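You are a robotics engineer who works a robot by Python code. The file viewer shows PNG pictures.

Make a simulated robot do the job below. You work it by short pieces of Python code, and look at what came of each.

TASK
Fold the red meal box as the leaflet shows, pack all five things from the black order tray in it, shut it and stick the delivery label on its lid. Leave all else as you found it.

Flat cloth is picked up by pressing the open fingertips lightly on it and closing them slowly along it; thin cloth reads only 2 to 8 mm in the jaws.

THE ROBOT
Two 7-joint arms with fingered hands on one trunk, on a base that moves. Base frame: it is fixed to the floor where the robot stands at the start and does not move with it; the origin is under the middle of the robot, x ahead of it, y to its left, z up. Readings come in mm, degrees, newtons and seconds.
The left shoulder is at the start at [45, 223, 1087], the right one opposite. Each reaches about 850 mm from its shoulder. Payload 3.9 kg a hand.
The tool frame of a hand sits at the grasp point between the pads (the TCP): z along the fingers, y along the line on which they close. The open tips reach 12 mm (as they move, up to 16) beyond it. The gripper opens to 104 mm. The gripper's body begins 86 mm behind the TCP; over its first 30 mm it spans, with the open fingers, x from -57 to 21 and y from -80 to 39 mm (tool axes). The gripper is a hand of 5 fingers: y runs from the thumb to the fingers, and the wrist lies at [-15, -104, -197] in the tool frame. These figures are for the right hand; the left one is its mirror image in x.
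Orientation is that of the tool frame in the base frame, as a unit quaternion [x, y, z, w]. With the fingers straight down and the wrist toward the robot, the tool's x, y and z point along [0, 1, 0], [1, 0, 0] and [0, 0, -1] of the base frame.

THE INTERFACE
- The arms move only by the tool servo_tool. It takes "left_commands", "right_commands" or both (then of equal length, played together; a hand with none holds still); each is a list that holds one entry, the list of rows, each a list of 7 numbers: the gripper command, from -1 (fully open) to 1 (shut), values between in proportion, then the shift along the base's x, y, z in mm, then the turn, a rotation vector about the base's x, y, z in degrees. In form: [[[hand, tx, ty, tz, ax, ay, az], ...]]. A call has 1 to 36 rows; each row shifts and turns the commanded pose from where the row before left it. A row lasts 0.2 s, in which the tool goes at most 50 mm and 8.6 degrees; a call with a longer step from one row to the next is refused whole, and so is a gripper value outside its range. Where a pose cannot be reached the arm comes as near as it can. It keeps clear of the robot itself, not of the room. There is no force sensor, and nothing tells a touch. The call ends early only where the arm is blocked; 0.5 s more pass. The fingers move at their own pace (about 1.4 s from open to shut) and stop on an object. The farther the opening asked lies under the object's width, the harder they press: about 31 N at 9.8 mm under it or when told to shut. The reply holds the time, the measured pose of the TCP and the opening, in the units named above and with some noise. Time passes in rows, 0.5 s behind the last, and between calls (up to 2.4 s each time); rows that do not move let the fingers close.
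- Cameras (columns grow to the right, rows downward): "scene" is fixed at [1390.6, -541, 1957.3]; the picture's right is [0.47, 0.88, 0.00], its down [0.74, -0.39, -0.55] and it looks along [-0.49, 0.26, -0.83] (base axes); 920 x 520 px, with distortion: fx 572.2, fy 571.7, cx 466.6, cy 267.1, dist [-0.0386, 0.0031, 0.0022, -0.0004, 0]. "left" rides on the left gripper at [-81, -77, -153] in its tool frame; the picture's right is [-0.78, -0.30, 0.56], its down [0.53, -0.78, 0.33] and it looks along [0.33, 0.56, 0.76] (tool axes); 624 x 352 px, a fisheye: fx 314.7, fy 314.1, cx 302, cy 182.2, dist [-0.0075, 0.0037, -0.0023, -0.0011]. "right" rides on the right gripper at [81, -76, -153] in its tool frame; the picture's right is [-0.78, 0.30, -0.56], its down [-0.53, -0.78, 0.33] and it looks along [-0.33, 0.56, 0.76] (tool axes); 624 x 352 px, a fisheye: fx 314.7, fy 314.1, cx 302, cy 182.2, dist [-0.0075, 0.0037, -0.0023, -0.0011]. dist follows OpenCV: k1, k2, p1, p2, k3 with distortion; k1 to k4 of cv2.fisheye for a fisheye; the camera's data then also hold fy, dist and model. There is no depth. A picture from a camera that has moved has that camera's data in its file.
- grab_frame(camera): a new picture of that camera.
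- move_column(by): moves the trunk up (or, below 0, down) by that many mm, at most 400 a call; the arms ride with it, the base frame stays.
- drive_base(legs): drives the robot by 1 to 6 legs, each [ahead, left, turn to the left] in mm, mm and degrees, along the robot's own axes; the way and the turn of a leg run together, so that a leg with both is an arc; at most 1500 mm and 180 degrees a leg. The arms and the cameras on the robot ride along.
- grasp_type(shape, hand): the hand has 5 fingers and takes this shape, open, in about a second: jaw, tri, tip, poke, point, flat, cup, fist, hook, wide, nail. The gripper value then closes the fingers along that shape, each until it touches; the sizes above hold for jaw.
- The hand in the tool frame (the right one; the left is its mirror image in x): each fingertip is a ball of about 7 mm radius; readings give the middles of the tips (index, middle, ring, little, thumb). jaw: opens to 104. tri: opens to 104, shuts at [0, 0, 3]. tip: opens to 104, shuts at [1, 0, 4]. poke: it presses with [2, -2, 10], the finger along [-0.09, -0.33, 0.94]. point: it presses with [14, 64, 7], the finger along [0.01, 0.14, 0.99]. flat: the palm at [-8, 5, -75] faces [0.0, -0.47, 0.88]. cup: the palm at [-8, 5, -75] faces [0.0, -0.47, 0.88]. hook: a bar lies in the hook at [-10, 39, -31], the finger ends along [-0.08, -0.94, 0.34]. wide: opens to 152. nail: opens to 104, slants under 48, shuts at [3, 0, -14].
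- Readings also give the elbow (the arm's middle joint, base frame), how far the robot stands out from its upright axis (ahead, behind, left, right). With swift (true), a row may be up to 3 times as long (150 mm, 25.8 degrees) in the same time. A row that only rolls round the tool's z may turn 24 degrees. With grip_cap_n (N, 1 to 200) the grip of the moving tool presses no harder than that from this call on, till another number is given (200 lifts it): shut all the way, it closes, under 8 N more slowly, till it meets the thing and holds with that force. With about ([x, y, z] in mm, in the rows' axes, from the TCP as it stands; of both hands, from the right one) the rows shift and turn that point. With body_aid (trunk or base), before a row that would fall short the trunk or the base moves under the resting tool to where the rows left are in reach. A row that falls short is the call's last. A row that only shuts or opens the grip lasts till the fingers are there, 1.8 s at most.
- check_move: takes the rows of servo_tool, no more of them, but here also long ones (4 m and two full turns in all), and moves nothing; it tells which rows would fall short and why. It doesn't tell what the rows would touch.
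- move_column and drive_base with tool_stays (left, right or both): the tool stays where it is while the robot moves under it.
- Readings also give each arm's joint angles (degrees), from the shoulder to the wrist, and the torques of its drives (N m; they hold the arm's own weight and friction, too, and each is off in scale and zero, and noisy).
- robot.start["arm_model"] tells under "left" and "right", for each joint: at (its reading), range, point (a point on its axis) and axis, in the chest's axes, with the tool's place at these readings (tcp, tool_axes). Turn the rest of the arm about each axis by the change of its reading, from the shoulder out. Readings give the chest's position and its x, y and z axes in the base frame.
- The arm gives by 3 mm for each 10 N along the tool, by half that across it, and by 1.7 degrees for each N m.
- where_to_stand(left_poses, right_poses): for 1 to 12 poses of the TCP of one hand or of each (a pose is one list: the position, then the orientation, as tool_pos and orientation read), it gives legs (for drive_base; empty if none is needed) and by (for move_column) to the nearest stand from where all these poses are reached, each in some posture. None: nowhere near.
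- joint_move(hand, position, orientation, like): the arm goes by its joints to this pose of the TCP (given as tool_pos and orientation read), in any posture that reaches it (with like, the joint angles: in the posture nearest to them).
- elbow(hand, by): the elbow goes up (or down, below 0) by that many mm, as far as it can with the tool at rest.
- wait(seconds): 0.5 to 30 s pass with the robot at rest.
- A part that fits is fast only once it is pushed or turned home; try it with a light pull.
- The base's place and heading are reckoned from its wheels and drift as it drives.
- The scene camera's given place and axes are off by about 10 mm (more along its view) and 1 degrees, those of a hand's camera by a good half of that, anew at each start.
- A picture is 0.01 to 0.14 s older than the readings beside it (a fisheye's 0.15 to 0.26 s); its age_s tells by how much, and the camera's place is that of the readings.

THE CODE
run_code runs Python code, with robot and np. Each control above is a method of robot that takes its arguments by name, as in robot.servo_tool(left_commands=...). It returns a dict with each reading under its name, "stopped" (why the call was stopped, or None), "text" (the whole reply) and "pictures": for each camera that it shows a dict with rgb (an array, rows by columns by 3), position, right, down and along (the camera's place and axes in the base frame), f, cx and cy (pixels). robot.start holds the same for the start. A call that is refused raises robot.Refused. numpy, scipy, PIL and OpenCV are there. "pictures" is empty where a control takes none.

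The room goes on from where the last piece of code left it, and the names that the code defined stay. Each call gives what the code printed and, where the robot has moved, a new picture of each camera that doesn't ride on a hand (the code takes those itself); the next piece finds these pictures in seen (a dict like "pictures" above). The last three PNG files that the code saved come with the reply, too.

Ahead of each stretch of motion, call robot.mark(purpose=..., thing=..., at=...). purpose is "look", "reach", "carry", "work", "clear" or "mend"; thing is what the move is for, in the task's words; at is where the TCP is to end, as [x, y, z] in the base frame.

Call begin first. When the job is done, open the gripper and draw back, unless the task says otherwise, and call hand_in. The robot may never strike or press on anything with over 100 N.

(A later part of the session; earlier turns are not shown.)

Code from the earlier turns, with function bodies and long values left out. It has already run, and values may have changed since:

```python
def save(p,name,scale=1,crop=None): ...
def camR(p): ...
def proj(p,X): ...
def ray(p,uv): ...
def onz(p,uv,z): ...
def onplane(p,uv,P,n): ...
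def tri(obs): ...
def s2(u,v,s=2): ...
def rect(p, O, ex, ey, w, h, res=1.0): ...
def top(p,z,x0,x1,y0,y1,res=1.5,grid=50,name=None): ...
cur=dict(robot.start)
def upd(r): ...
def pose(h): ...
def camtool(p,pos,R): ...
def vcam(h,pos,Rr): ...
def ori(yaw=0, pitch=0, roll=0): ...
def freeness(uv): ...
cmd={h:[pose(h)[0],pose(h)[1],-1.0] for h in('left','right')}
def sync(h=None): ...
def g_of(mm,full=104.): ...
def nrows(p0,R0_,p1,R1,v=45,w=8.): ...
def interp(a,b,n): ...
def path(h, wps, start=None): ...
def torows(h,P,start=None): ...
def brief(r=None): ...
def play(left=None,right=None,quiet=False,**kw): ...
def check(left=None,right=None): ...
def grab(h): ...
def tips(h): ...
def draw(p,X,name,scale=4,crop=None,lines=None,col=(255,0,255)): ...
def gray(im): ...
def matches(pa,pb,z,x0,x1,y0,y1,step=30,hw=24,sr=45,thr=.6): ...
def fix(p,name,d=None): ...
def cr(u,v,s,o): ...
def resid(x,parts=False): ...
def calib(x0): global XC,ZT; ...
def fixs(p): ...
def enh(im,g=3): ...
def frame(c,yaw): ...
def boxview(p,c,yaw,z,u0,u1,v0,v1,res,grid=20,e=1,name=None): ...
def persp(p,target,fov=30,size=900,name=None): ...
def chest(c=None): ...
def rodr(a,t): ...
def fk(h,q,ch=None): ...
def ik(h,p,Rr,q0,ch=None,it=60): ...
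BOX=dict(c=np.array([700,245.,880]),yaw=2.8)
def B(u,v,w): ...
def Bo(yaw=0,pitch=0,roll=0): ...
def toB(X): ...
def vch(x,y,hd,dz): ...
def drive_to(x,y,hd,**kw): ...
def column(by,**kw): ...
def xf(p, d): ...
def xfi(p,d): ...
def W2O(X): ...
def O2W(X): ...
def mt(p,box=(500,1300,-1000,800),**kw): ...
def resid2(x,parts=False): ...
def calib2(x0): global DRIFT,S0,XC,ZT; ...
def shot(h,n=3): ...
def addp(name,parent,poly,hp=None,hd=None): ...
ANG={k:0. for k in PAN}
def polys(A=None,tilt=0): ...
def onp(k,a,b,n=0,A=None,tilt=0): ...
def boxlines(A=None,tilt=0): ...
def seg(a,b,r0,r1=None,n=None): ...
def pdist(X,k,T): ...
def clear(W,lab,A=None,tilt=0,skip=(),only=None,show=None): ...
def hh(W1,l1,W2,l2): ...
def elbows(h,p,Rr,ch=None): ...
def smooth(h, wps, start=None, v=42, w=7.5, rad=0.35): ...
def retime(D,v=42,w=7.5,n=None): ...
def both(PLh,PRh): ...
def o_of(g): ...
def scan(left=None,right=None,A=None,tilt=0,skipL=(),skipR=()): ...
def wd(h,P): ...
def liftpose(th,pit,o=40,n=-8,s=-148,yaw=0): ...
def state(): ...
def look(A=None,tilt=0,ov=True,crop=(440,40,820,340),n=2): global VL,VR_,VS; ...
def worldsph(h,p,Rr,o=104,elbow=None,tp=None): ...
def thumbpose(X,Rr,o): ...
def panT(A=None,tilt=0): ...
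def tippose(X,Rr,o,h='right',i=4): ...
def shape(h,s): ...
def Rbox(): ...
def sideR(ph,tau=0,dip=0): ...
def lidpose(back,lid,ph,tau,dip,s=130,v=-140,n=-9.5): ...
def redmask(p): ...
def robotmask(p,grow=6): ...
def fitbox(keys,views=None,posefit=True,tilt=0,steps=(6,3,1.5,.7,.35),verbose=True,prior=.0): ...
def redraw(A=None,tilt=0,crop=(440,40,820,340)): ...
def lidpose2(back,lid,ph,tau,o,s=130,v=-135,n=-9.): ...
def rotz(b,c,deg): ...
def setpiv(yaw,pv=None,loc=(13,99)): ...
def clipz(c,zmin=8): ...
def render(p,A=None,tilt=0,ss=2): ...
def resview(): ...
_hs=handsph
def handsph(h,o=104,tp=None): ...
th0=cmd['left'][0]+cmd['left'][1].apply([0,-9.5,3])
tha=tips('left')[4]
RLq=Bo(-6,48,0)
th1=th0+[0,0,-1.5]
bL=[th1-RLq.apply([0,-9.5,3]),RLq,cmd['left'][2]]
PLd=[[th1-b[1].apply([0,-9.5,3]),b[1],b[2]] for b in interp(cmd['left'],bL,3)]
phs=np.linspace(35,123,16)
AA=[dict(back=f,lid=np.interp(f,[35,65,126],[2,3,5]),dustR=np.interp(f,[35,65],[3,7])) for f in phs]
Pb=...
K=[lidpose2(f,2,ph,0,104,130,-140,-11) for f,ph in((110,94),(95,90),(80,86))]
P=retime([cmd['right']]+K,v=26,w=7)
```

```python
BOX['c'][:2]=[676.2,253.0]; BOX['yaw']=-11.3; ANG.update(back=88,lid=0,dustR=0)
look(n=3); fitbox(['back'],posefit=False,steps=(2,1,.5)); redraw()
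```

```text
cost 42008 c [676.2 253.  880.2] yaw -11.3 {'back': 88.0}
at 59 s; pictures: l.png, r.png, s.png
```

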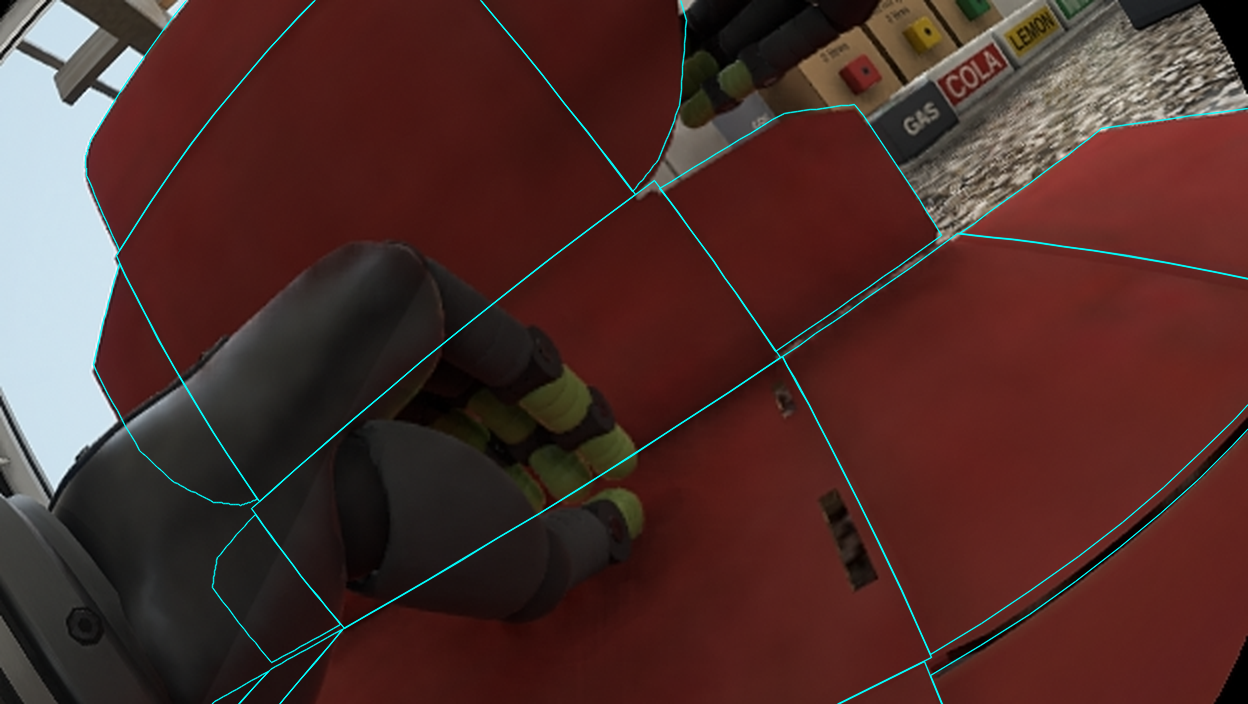

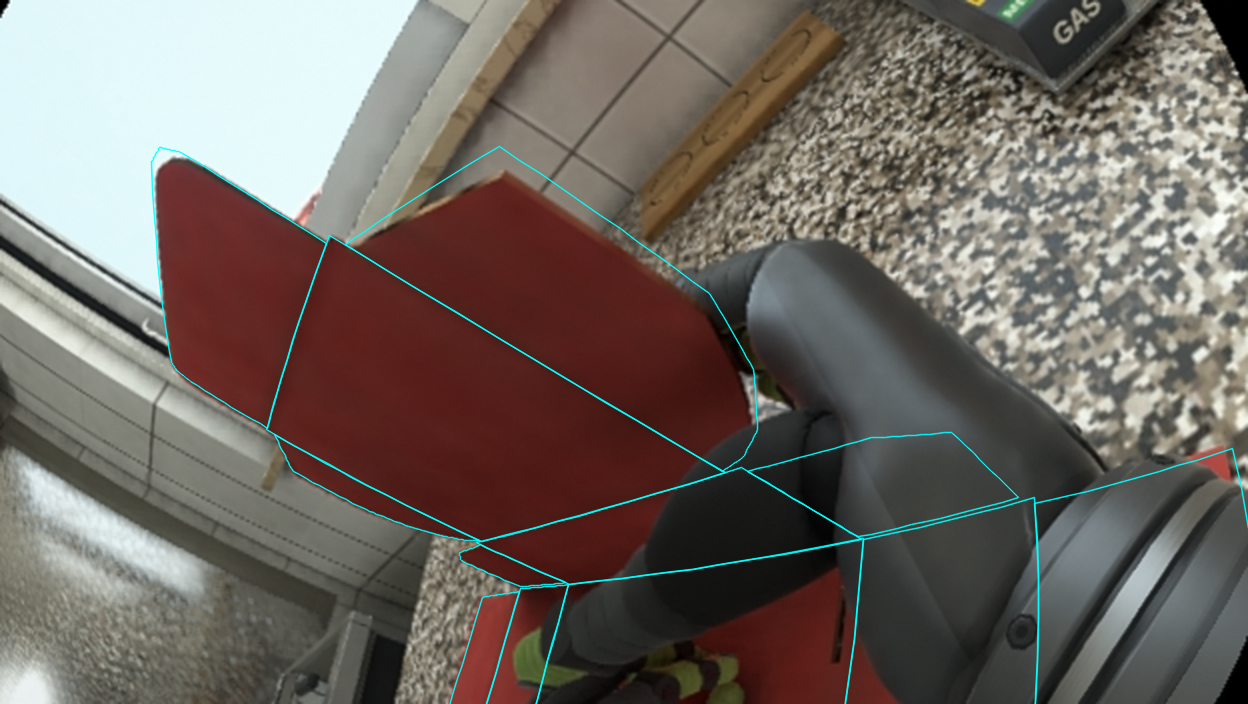

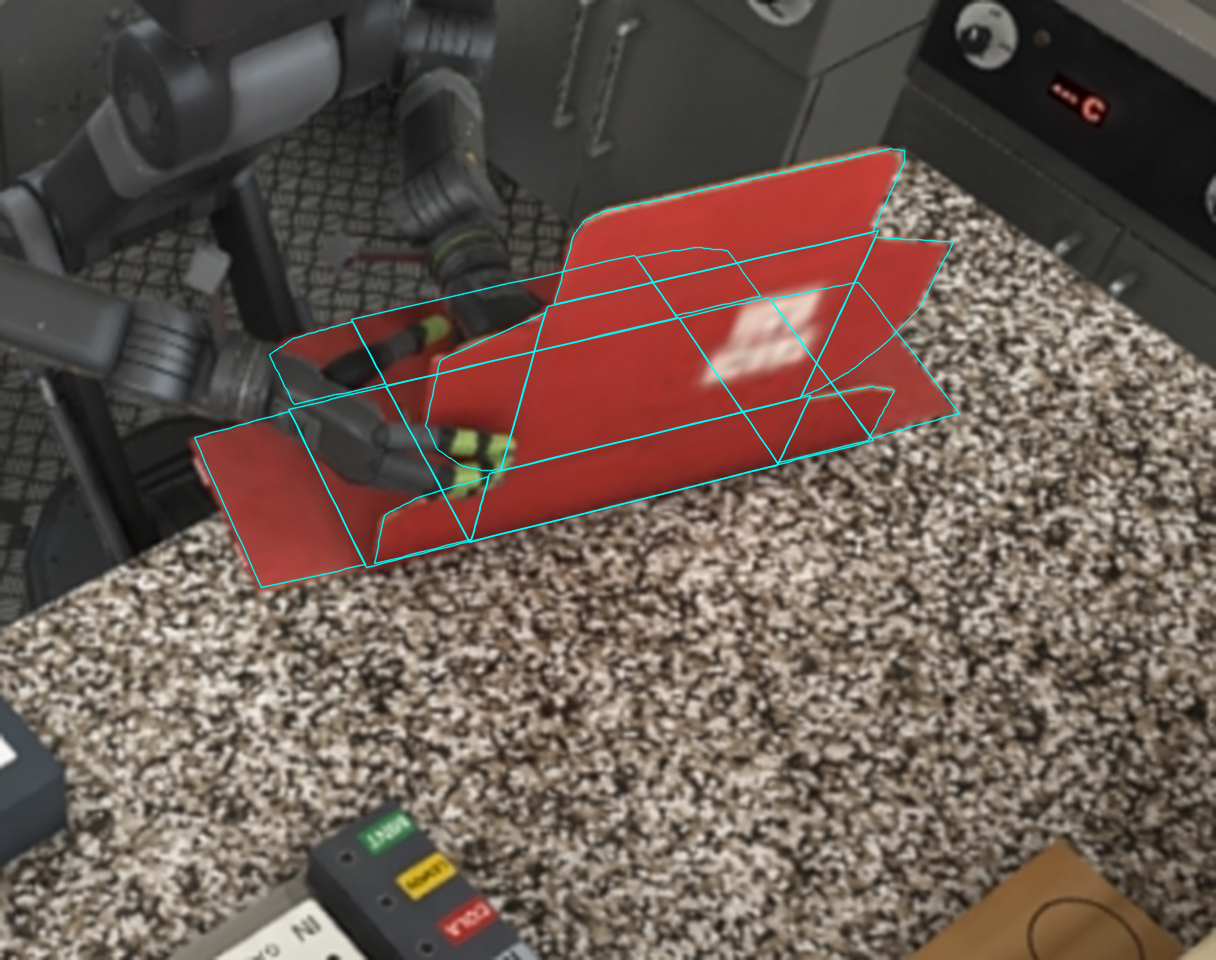

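```python
ANG.update(dustR=5,back=88,lid=0)
def dB(u,v,w): return B(u,v,w)-B(0,0,0)
RH=Bo(84,0,0); oH=80; pH=B(12,-66,3+7.5+3.5)   # contact height
c0=cmd['right']
PRa=smooth('right',[dict(p=c0[0]+dB(-2,-78,4),r=20),dict(p=B(-15,-205,120),R=interp(c0,[pH,RH,0],10)[3][1],g=g_of(oH),r=40),dict(p=pH+[0,0,45],R=RH,r=30),dict(p=pH+[0,0,4])],w=8.3)
PRa+=path('right',[dict(p=pH+[0,0,-6],n=2)],start=PRa[-1])
VLf=58
def frontpose(th,pit,yaw,o=40,s=63,n=-9.5):
    Rr=Bo(yaw,pit); return [tippose(onp('front',-86.5-s,VLf,n,dict(front=th)),Rr,o,'left'),Rr,g_of(o)]
fg=frontpose(0,58,-18,n=-14)
PLa=smooth('left',[dict(p=cmd['left'][0]+dB(-8,4,28),r=14),dict(p=fg[0]+dB(-42,-8,44),R=fg[1],g=fg[2],r=24),dict(p=fg[0]+dB(-38,0,0),r=12),dict(p=fg[0])],v=30)
print(len(PLa),len(PRa)); scan(left=PLa,right=PRa); print(wd('left',PLa),wd('right',PRa))
fs=np.linspace(0,126,15); PLb=[frontpose(f,np.interp(f,[0,60,126],[58,18,-3]),np.interp(f,[0,90],[-18,0])) for f in fs]
scan(left=PLb,right=[[pH,RH,g_of(oH)]],A=[dict(front=f) for f in fs],skipL=['tip4'],skipR=['base'])
n=len(PRa); print(check(left=PLa+[PLa[-1]]*(n-len(PLa))+PLb,right=PRa).split('\n')[0])
```

```text
11 19
0 l [6, -66, 37] (17.9, 'tip4', 'base') tab 22 r [59, -184, 145] (23.3, 'tip1', 'dustR') tab 86 hh (103.2, 'palm', 'tip4')
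1 l [-18, -51, 42] (21.1, 'tip4', 'base') tab 25 r [53, -216, 145] (23.9, 'tip0', 'dustR') tab 90 hh (150.1, 'f0', 'tip4')
2 l [-43, -37, 44] (21.4, 'tip4', 'base') tab 25 r [40, -217, 141] (11.0, 'tip0', 'dustR') tab 96 hh (168.4, 'f0', 'tip4')
3 l [-67, -22, 46] (21.6, 'tip4', 'base') tab 25 r [28, -215, 136] (4.1, 'tip0', 'dustR') tab 98 hh (185.5, 'f0', 'tip4')
4 l [-92, -7, 49] (21.8, 'tip4', 'front') tab 26 r [16, -212, 131] (13.6, 'f0', 'dustR') tab 99 hh (204.3, 'f0', 'tip4')
5 l [-116, 8, 51] (21.9, 'tip4', 'front') tab 35 r [5, -207, 126] (20.0, 'f0', 'dustR') tab 100 hh (221.7, 'f0', 'tip4')
6 l [-141, 23, 53] (22.0, 'tip4', 'front') tab 50 r [-2, -201, 121] (18.6, 'f1', 'dustR') tab 100 hh (237.3, 'f0', 'tip4')
7 l [-165, 38, 55] (22.9, 'tip4', 'front') tab 67 r [-7, -192, 115] (16.8, 'f2', 'dustR') tab 97 hh (250.2, 'tip0', 'tip0')
8 l [-178, 50, 36] (15.9, 'tip4', 'front') tab 64 r [-9, -180, 109] (10.9, 'f2', 'dustR') tab 89 hh (254.5, 'tip0', 'tip0')
9 l [-166, 54, 13] (9.5, 'tip4', 'front') tab 38 r [-7, -165, 103] (0.2, 'f3', 'dustR') tab 82 hh (240.4, 'tip0', 'tip0')
10 l [-137, 54, 13] (0.2, 'thumb', 'front') tab 28 r [-4, -150, 96] (1.3, 'f3', 'dustR') tab 76 hh (205.5, 'tip0', 'tip0')
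11 l [-137, 54, 13] (0.2, 'thumb', 'front') tab 28 r [-1, -134, 89] (1.7, 'palm', 'dustR') tab 70 hh (189.5, 'tip0', 'tip0')
12 l [-137, 54, 13] (0.2, 'thumb', 'front') tab 28 r [2, -118, 82] (4.5, 'palm', 'dustR') tab 65 hh (174.4, 'tip0', 'tip0')
13 l [-137, 54, 13] (0.2, 'thumb', 'front') tab 28 r [5, -103, 75] (8.0, 'palm', 'lid') tab 60 hh (160.6, 'tip0', 'tip0')
14 l [-137, 54, 13] (0.2, 'thumb', 'front') tab 28 r [8, -87, 68] (11.3, 'palm', 'lid') tab 56 hh (148.3, 'tip0', 'tip0')
15 l [-137, 54, 13] (0.2, 'thumb', 'front') tab 28 r [11, -71, 55] (15.6, 'palm', 'lid') tab 46 hh (137.0, 'tip0', 'f0')
16 l [-137, 54, 13] (0.2, 'thumb', 'front') tab 28 r [12, -66, 18] (4.5, 'tip1', 'base') tab 8 hh (128.9, 'tip0', 'f0')
17 l [-137, 54, 13] (0.2, 'thumb', 'front') tab 28 r [12, -66, 13] (-0.5, 'tip1', 'base') tab 3 hh (128.2, 'tip0', 'f0')
18 l [-137, 54, 13] (0.2, 'thumb', 'front') tab 28 r [12, -66, 8] (-5.5, 'tip1', 'base') tab -2 hh (127.6, 'tip0', 'f0')
[388, 365, 345, 327, 312, 300, 290, 285, 303, 329, 338] [377, 384, 386, 386, 385, 382, 380, 379, 378, 381, 384, 388, 392, 397, 403, 410, 422, 424, 425]
0 l [-137, 54, 17] (-4.0, 'thumb', 'front') tab 28 r [12, -66, 14] (13.8, 'tip4', 'sideR') tab 4 hh (127.8, 'tip0', 'f0')
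1 l [-136, 54, 26] (-2.9, 'thumb', 'front') tab 29 r [12, -66, 14] (13.8, 'tip4', 'sideR') tab 4 hh (122.9, 'tip0', 'f0')
2 l [-132, 54, 34] (-1.8, 'thumb', 'front') tab 30 r [12, -66, 14] (13.8, 'tip4', 'sideR') tab 4 hh (117.4, 'tip0', 'f0')
3 l [-128, 54, 42] (-0.7, 'thumb', 'front') tab 33 r [12, -66, 14] (13.8, 'tip4', 'sideR') tab 4 hh (111.2, 'tip0', 'f0')
4 l [-122, 54, 49] (0.2, 'thumb', 'front') tab 36 r [12, -66, 14] (13.8, 'tip4', 'sideR') tab 4 hh (104.5, 'tip0', 'f0')
5 l [-115, 54, 55] (1.0, 'thumb', 'front') tab 40 r [12, -66, 14] (13.8, 'tip4', 'sideR') tab 4 hh (97.3, 'f0', 'f0')
6 l [-106, 55, 60] (1.4, 'thumb', 'front') tab 44 r [12, -66, 14] (13.8, 'tip4', 'sideR') tab 4 hh (89.4, 'f0', 'f0')
7 l [-98, 56, 64] (1.9, 'thumb', 'front') tab 48 r [12, -66, 14] (13.8, 'tip4', 'sideR') tab 4 hh (82.0, 'f0', 'f0')
8 l [-89, 56, 68] (2.7, 'thumb', 'front') tab 53 r [12, -66, 14] (13.8, 'tip4', 'sideR') tab 4 hh (75.6, 'f0', 'f0')
9 l [-79, 57, 70] (3.4, 'thumb', 'front') tab 56 r [12, -66, 14] (13.8, 'tip4', 'sideR') tab 4 hh (69.3, 'f0', 'f0')
10 l [-69, 58, 71] (4.1, 'thumb', 'front') tab 59 r [12, -66, 14] (13.8, 'tip4', 'sideR') tab 4 hh (63.3, 'f0', 'f0')
11 l [-58, 58, 71] (4.8, 'thumb', 'front') tab 59 r [12, -66, 14] (13.8, 'tip4', 'sideR') tab 4 hh (56.8, 'f0', 'f0')
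12 l [-48, 58, 68] (5.4, 'thumb', 'front') tab 59 r [12, -66, 14] (13.8, 'tip4', 'sideR') tab 4 hh (51.0, 'f0', 'f0')
13 l [-38, 58, 64] (5.9, 'thumb', 'front') tab 55 r [12, -66, 14] (13.8, 'tip4', 'sideR') tab 4 hh (46.3, 'f0', 'f0')
14 l [-29, 58, 59] (6.4, 'thumb', 'front') tab 48 r [12, -66, 14] (13.8, 'tip4', 'sideR') tab 4 hh (43.4, 'f0', 'f0')
every row is in reach
at 59 s; pictures: scene
```

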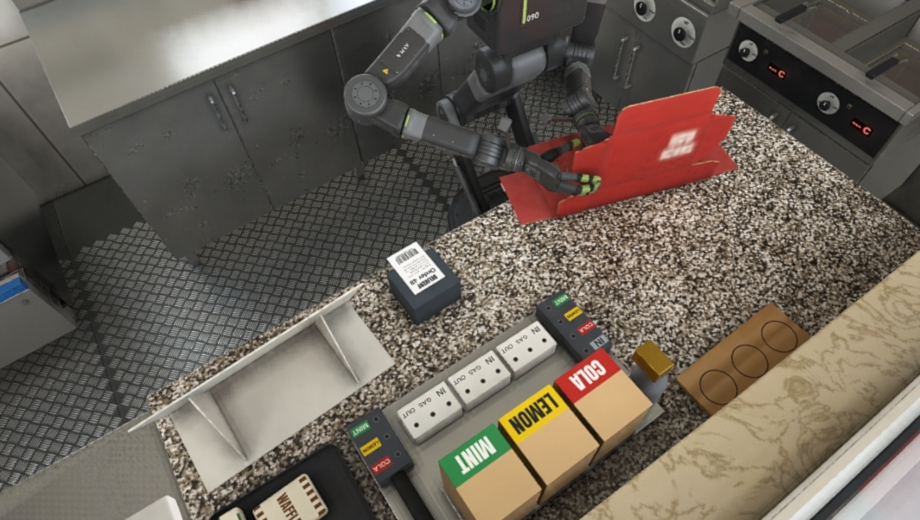

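```python
PRa=smooth('right',[dict(p=c0[0]+dB(-2,-86,4),r=20),dict(p=B(-45,-215,120),R=interp(c0,[pH,RH,0],10)[2][1],g=g_of(oH),r=40),dict(p=pH+dB(-8,-8,50),R=RH,r=30),dict(p=pH+[0,0,4])],w=8.3)
PRa+=path('right',[dict(p=pH+[0,0,-6],n=2)],start=PRa[-1])
PLa=smooth('left',[dict(p=cmd['left'][0]+dB(-8,4,28),r=14),dict(p=fg[0]+dB(-44,-8,46),R=fg[1],g=fg[2],r=24),dict(p=fg[0]+dB(-40,0,-2),r=10),dict(p=fg[0])],v=17)
print(len(PLa),len(PRa)); scan(left=PLa,right=PRa); print(check(left=PLa,right=PRa).split('\n')[0])
```

```text
20 19
0 l [12, -69, 27] (8.1, 'tip4', 'base') tab 12 r [59, -185, 145] (23.5, 'tip1', 'dustR') tab 86 hh (102.3, 'palm', 'tip4')
1 l [3, -64, 39] (19.6, 'tip4', 'base') tab 23 r [53, -224, 146] (30.2, 'tip0', 'dustR') tab 89 hh (141.6, 'palm', 'tip4')
2 l [-11, -56, 41] (21.2, 'tip4', 'base') tab 25 r [29, -225, 140] (17.4, 'tip0', 'dustR') tab 93 hh (152.3, 'palm', 'tip4')
3 l [-24, -48, 43] (21.5, 'tip4', 'base') tab 25 r [5, -222, 133] (27.6, 'tip0', 'dustR') tab 94 hh (160.6, 'palm', 'tip4')
4 l [-38, -39, 44] (21.8, 'tip4', 'base') tab 26 r [-17, -218, 127] (46.9, 'f0', 'dustR') tab 94 hh (157.2, 'f0', 'tip0')
5 l [-52, -31, 45] (22.1, 'tip4', 'base') tab 26 r [-30, -211, 121] (51.9, 'f1', 'dustR') tab 94 hh (151.7, 'f0', 'tip0')
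6 l [-66, -23, 47] (22.4, 'tip4', 'base') tab 26 r [-35, -201, 115] (47.8, 'f1', 'dustR') tab 93 hh (147.4, 'f0', 'tip0')
7 l [-80, -15, 48] (22.7, 'tip4', 'base') tab 26 r [-35, -189, 110] (40.0, 'f2', 'dustR') tab 93 hh (144.5, 'f0', 'tip0')
8 l [-94, -6, 50] (22.9, 'tip4', 'front') tab 28 r [-31, -175, 104] (28.5, 'f3', 'dustR') tab 89 hh (142.9, 'f0', 'tip0')
9 l [-108, 2, 51] (23.1, 'tip4', 'front') tab 32 r [-26, -161, 99] (19.2, 'f3', 'dustR') tab 80 hh (142.1, 'f0', 'tip0')
10 l [-121, 10, 52] (23.3, 'tip4', 'front') tab 39 r [-21, -147, 93] (18.3, 'palm', 'dustR') tab 73 hh (142.7, 'tip0', 'tip0')
11 l [-135, 18, 54] (23.5, 'tip4', 'front') tab 48 r [-17, -133, 88] (17.0, 'palm', 'dustR') tab 68 hh (145.1, 'tip0', 'tip0')
12 l [-149, 27, 55] (23.7, 'tip4', 'front') tab 57 r [-12, -119, 82] (18.0, 'palm', 'dustR') tab 65 hh (150.0, 'tip0', 'tip0')
13 l [-163, 35, 57] (24.5, 'tip4', 'front') tab 66 r [-7, -105, 76] (20.1, 'palm', 'lid') tab 61 hh (157.3, 'tip0', 'tip0')
14 l [-176, 44, 53] (25.2, 'tip4', 'front') tab 73 r [-2, -91, 70] (21.6, 'palm', 'lid') tab 58 hh (165.7, 'tip0', 'f0')
15 l [-180, 49, 39] (19.0, 'tip4', 'front') tab 67 r [4, -76, 57] (23.0, 'palm', 'lid') tab 47 hh (166.2, 'tip0', 'f0')
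16 l [-178, 52, 23] (15.3, 'tip4', 'front') tab 53 r [12, -66, 18] (4.5, 'tip1', 'base') tab 8 hh (165.5, 'tip1', 'f0')
17 l [-170, 54, 11] (13.1, 'tip4', 'front') tab 39 r [12, -66, 13] (-0.5, 'tip1', 'base') tab 3 hh (158.7, 'tip0', 'f0')
18 l [-154, 54, 12] (5.3, 'thumb', 'front') tab 32 r [12, -66, 8] (-5.5, 'tip1', 'base') tab -2 hh (142.8, 'tip0', 'f0')
19 l [-137, 54, 13] (0.2, 'thumb', 'front') tab 28 r [12, -66, 8] (-5.5, 'tip1', 'base') tab -2 hh (127.6, 'tip0', 'f0')
every row is in reach
at 59 s; pictures: scene
```

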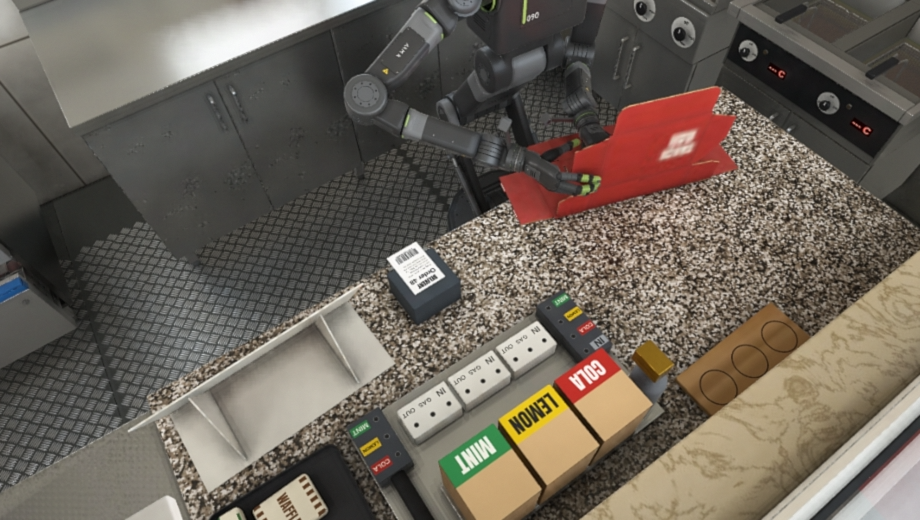

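```python
PRa=PRa[:16]+path('right',[dict(p=pH+[0,0,4],R=RH,n=2),dict(p=pH+[0,0,-6],n=2)],start=PRa[15])
robot.mark(purpose='reach',thing='red meal box: hold the base, thumb under the front wall',at=fg[0].tolist())
r=play(left=PLa,right=PRa); state(); look()
```

```text
left [552.2 332.9 893.9] err [ 0.2 -0.1  1.1] ang [-0.1  0.1 -0.1] open 40.4 jaw q [-33.3, 18.0, -12.8, 122.8, -44.7, 15.3, 52.3]
right [675.3 188.5 894.4] err [0.3 2.6 6.2] ang [ 0.6 -0.6  0.2] open 78.2 jaw q [99.9, 33.9, -127.9, 103.5, -84.8, 18.9, 172.7]
t 64.5 base [243.5, 230.7, 2.7] trunk [-339.0, 53.0] chest [212.2, 227.6, 1223.9]
left tcpB [-137.3   54.1   13.7] elbowB [-641.1  164.9   72.3] tipsB [[-122.0, 43.1, 34.8], [-117.2, 59.2, 34.1], [-114.6, 75.5, 37.3], [-118.5, 93.2, 46.2], [-148.8, 57.9, -11.1]] tau [-0.56, -0.04, 1.47, 7.62, 0.52, 0.69, -0.04]
right tcpB [ 11.8 -63.4  14.2] elbowB [ -43.7 -415.7  376.7] tipsB [[11.4, -16.7, 10.9], [27.4, -19.3, 10.2], [43.0, -18.5, 15.2], [59.3, -19.0, 29.9], [6.5, -112.2, 10.3]] tau [9.42, -1.73, 3.14, -1.95, -0.29, -0.1, -0.18]
at 64 s; pictures: scene, l.png, r.png, s.png
```

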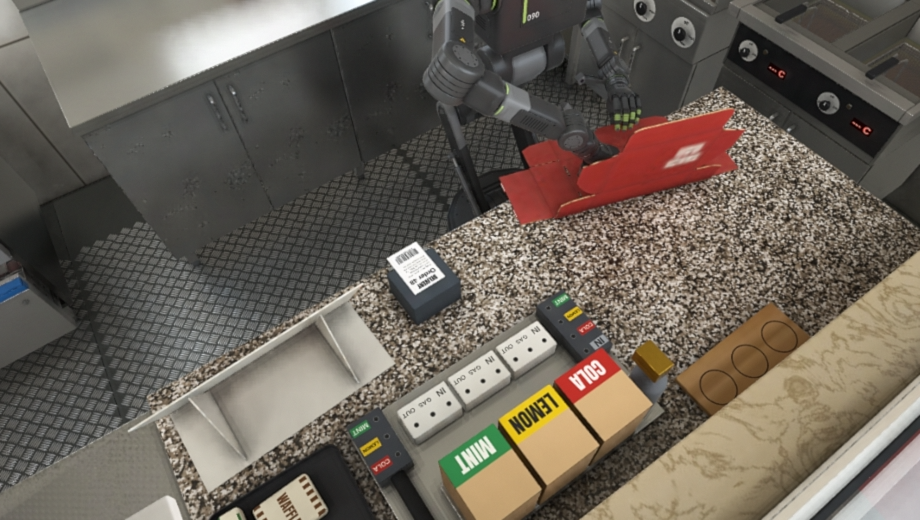

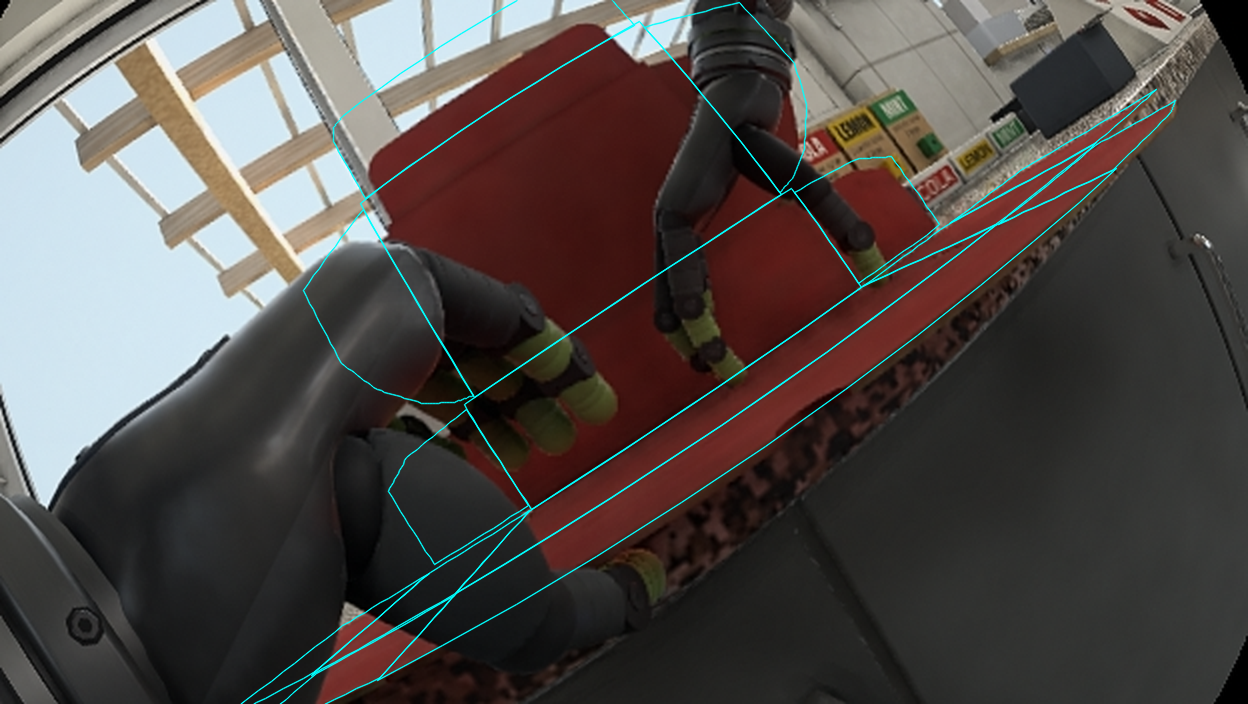

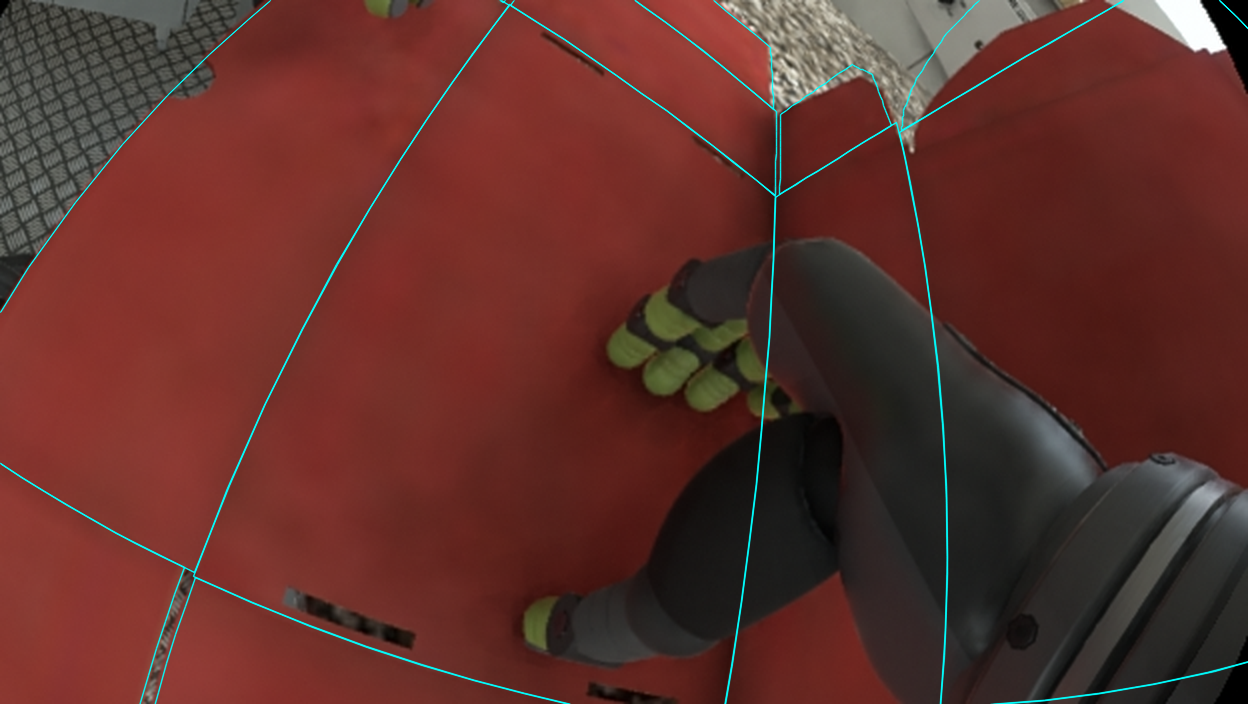

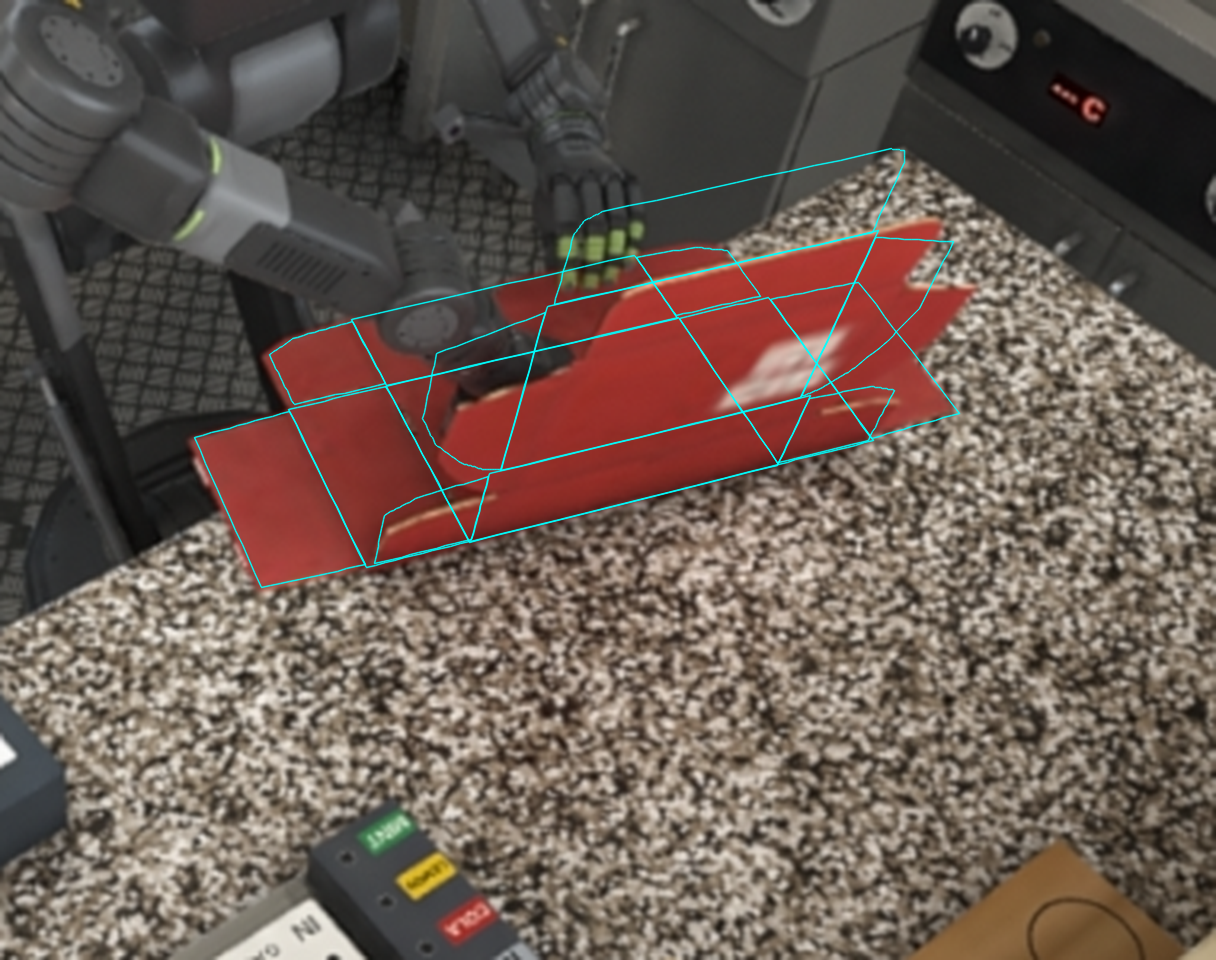

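```python
ANG['back']=77; fitbox(['back'],posefit=False,steps=(2,1,.5)); 
W,lab=worldsph('right',*pose('right'),oH,cur['right_elbow']); print(clear(W,lab,skip=['base','sideR'],show=5)); print(clear(W,lab,dict(back=88),skip=['base','sideR'],show=5))
print(toB(fk('right',cur['right_joint angles'])[2]))
save(VS,'a.png',7,(520,80,700,220)); save(VL,'b.png',5,(280,0,480,180))
```

```text
cost 39277 c [676.2 253.  880.2] yaw -11.3 {'back': 77.0}
[(25.9, 'tip3', 'back'), (26.4, 'f3', 'back'), (33.8, 'f3', 'lid'), (36.2, 'tip2', 'back'), (36.4, 'palm', 'lid')]
[(17.1, 'palm', 'lid'), (17.9, 'f3', 'back'), (18.3, 'f3', 'lid'), (20.7, 'tip3', 'back'), (24.4, 'palm', 'back')]
[[-376.1 -255.4  343.7]
 [-359.2 -322.8  343.8]
 [-267.7 -356.4  357.1]
 [ -47.2 -419.3  377.8]
 [ -14.7 -342.7  324.6]
 [  12.5 -173.3  211.3]
 [  16.4 -139.9  167.9]]
at 64 s; pictures: a.png, b.png
```

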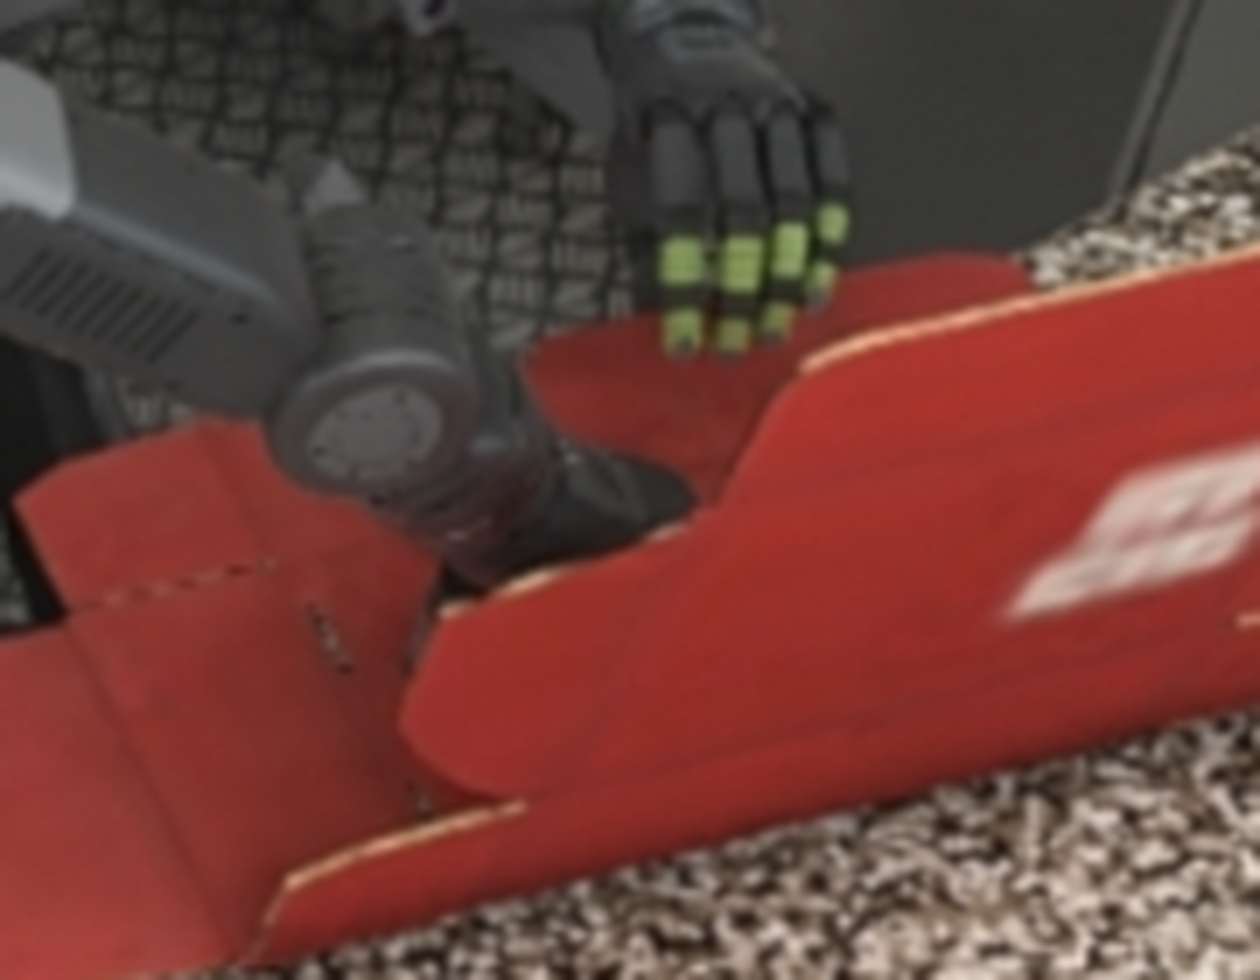

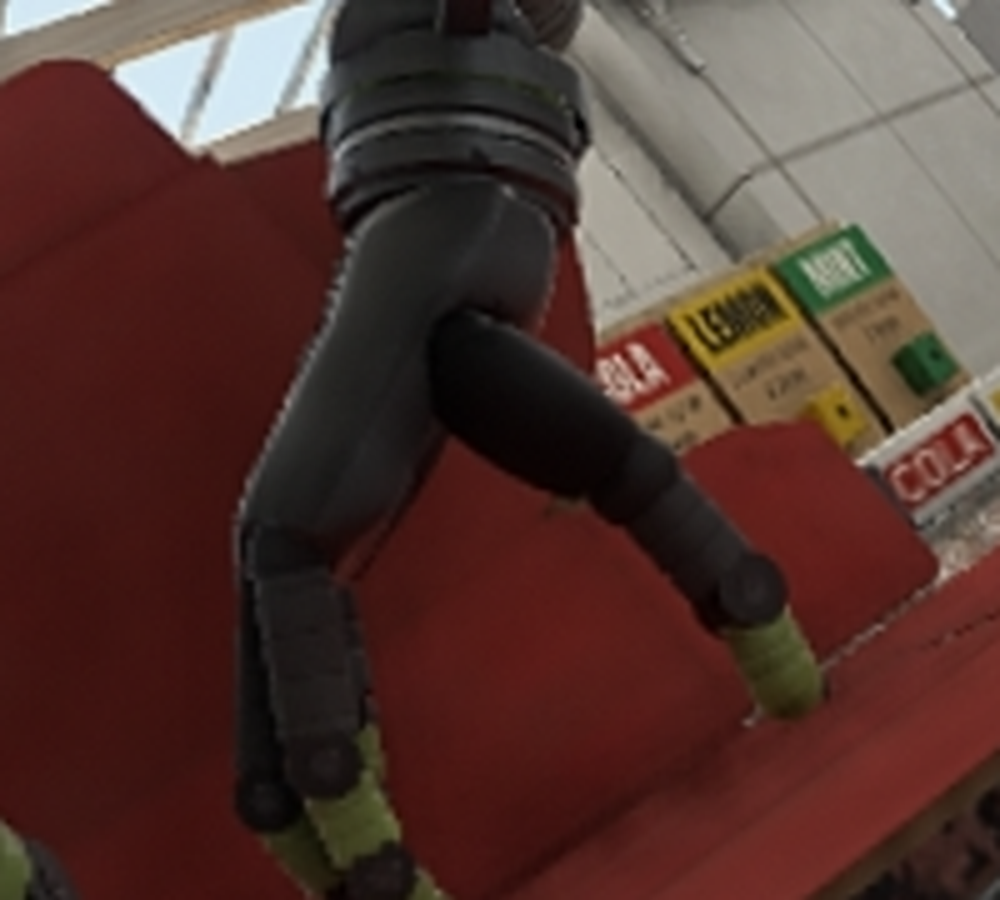

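```python
fs=np.linspace(0,136,17); PLb=[frontpose(f,np.interp(f,[0,60,136],[58,18,-6]),np.interp(f,[0,90],[-18,0]),s=np.interp(f,[90,136],[63,60])) for f in fs]
PLb=retime([cmd['left']]+PLb,v=15,w=6.5)
scan(left=PLb[-3:],A=[dict(front=f) for f in(118,127,136)],skipL=['tip4'])
W,lab=worldsph('right',*pose('right'),oH,cur['right_elbow']); print([clear(W,lab,dict(front=f),only=['front','feR']) for f in(110,125,136)])
print(len(PLb),check(left=PLb).split('\n')[0])
```

```text
0 l [-45, 58, 66] (13.5, 'thumb', 'front') tab 57 hh (50.5, 'f0', 'f0')
1 l [-33, 58, 59] (10.2, 'thumb', 'front') tab 48 hh (45.0, 'f0', 'f0')
2 l [-22, 58, 50] (6.9, 'thumb', 'front') tab 37 hh (42.8, 'f0', 'f0')
[(45.5, 'thumb', 'front'), (28.4, 'thumb', 'front'), (18.7, 'thumb', 'front')]
13 every row is in reach
at 64 s; pictures: scene
```

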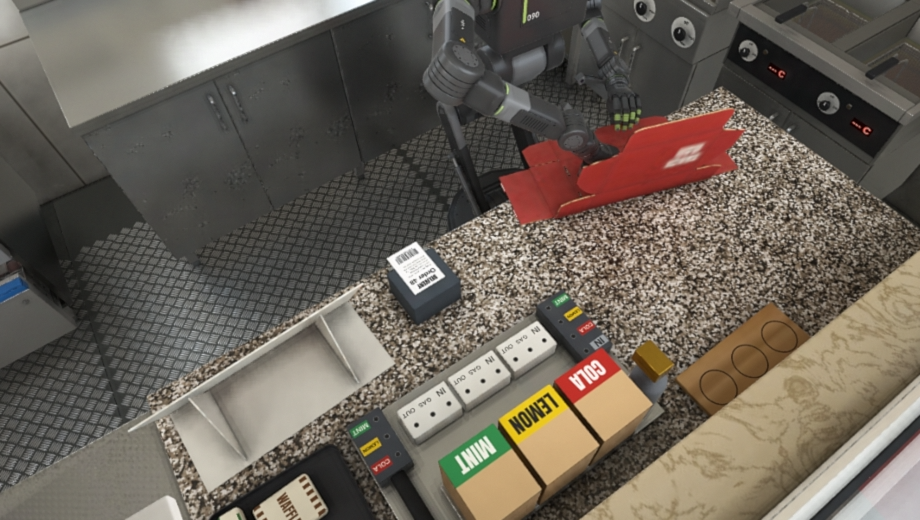

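```python
robot.mark(purpose='work',thing='red meal box: raise the front wall',at=PLb[-1][0].tolist())
r=play(left=PLb); ANG['front']=136; look(); fitbox(['front','back'],posefit=False,steps=(2,1,.5)); state(); redraw()
```

```text
left [664.7 315.3 933.3] err [-1.5  1.1  3.4] ang [ 0.3  0.3 -0. ] open 39.0 jaw q [35.0, 16.2, -39.4, 115.5, 21.3, -102.8, 34.0]
right [678.7 187.5 894. ] err [3.7 1.6 5.8] ang [ 0.3 -0.2  0.1] open 79.7 jaw q [99.6, 33.8, -127.5, 103.0, -83.7, 19.6, 171.7]
t 67.6 base [243.6, 230.7, 2.7] trunk [-339.0, 53.0] chest [214.6, 228.8, 1224.8]
cost 49316 c [676.2 253.  880.2] yaw -11.3 {'front': 182.8, 'back': 69.5}
left tcpB [-23.5  58.8  53.1] elbowB [-295.3  237.2   90.9] tipsB [[3.3, 53.2, 46.1], [2.5, 69.9, 46.3], [4.3, 86.1, 50.1], [8.4, 101.7, 62.3], [-48.3, 56.7, 54.0]] tau [8.15, -2.26, 5.35, 3.29, -0.5, 0.68, 0.02]
right tcpB [ 15.3 -63.7  13.8] elbowB [ -42.7 -416.4  378.3] tipsB [[14.1, -19.2, 8.6], [32.0, -16.1, 9.4], [46.6, -18.8, 14.3], [63.0, -19.3, 29.0], [10.8, -108.9, 11.0]] tau [8.36, -3.13, 1.83, -0.8, -0.03, 0.25, -0.24]
at 68 s; pictures: scene, l.png, r.png, s.png
```

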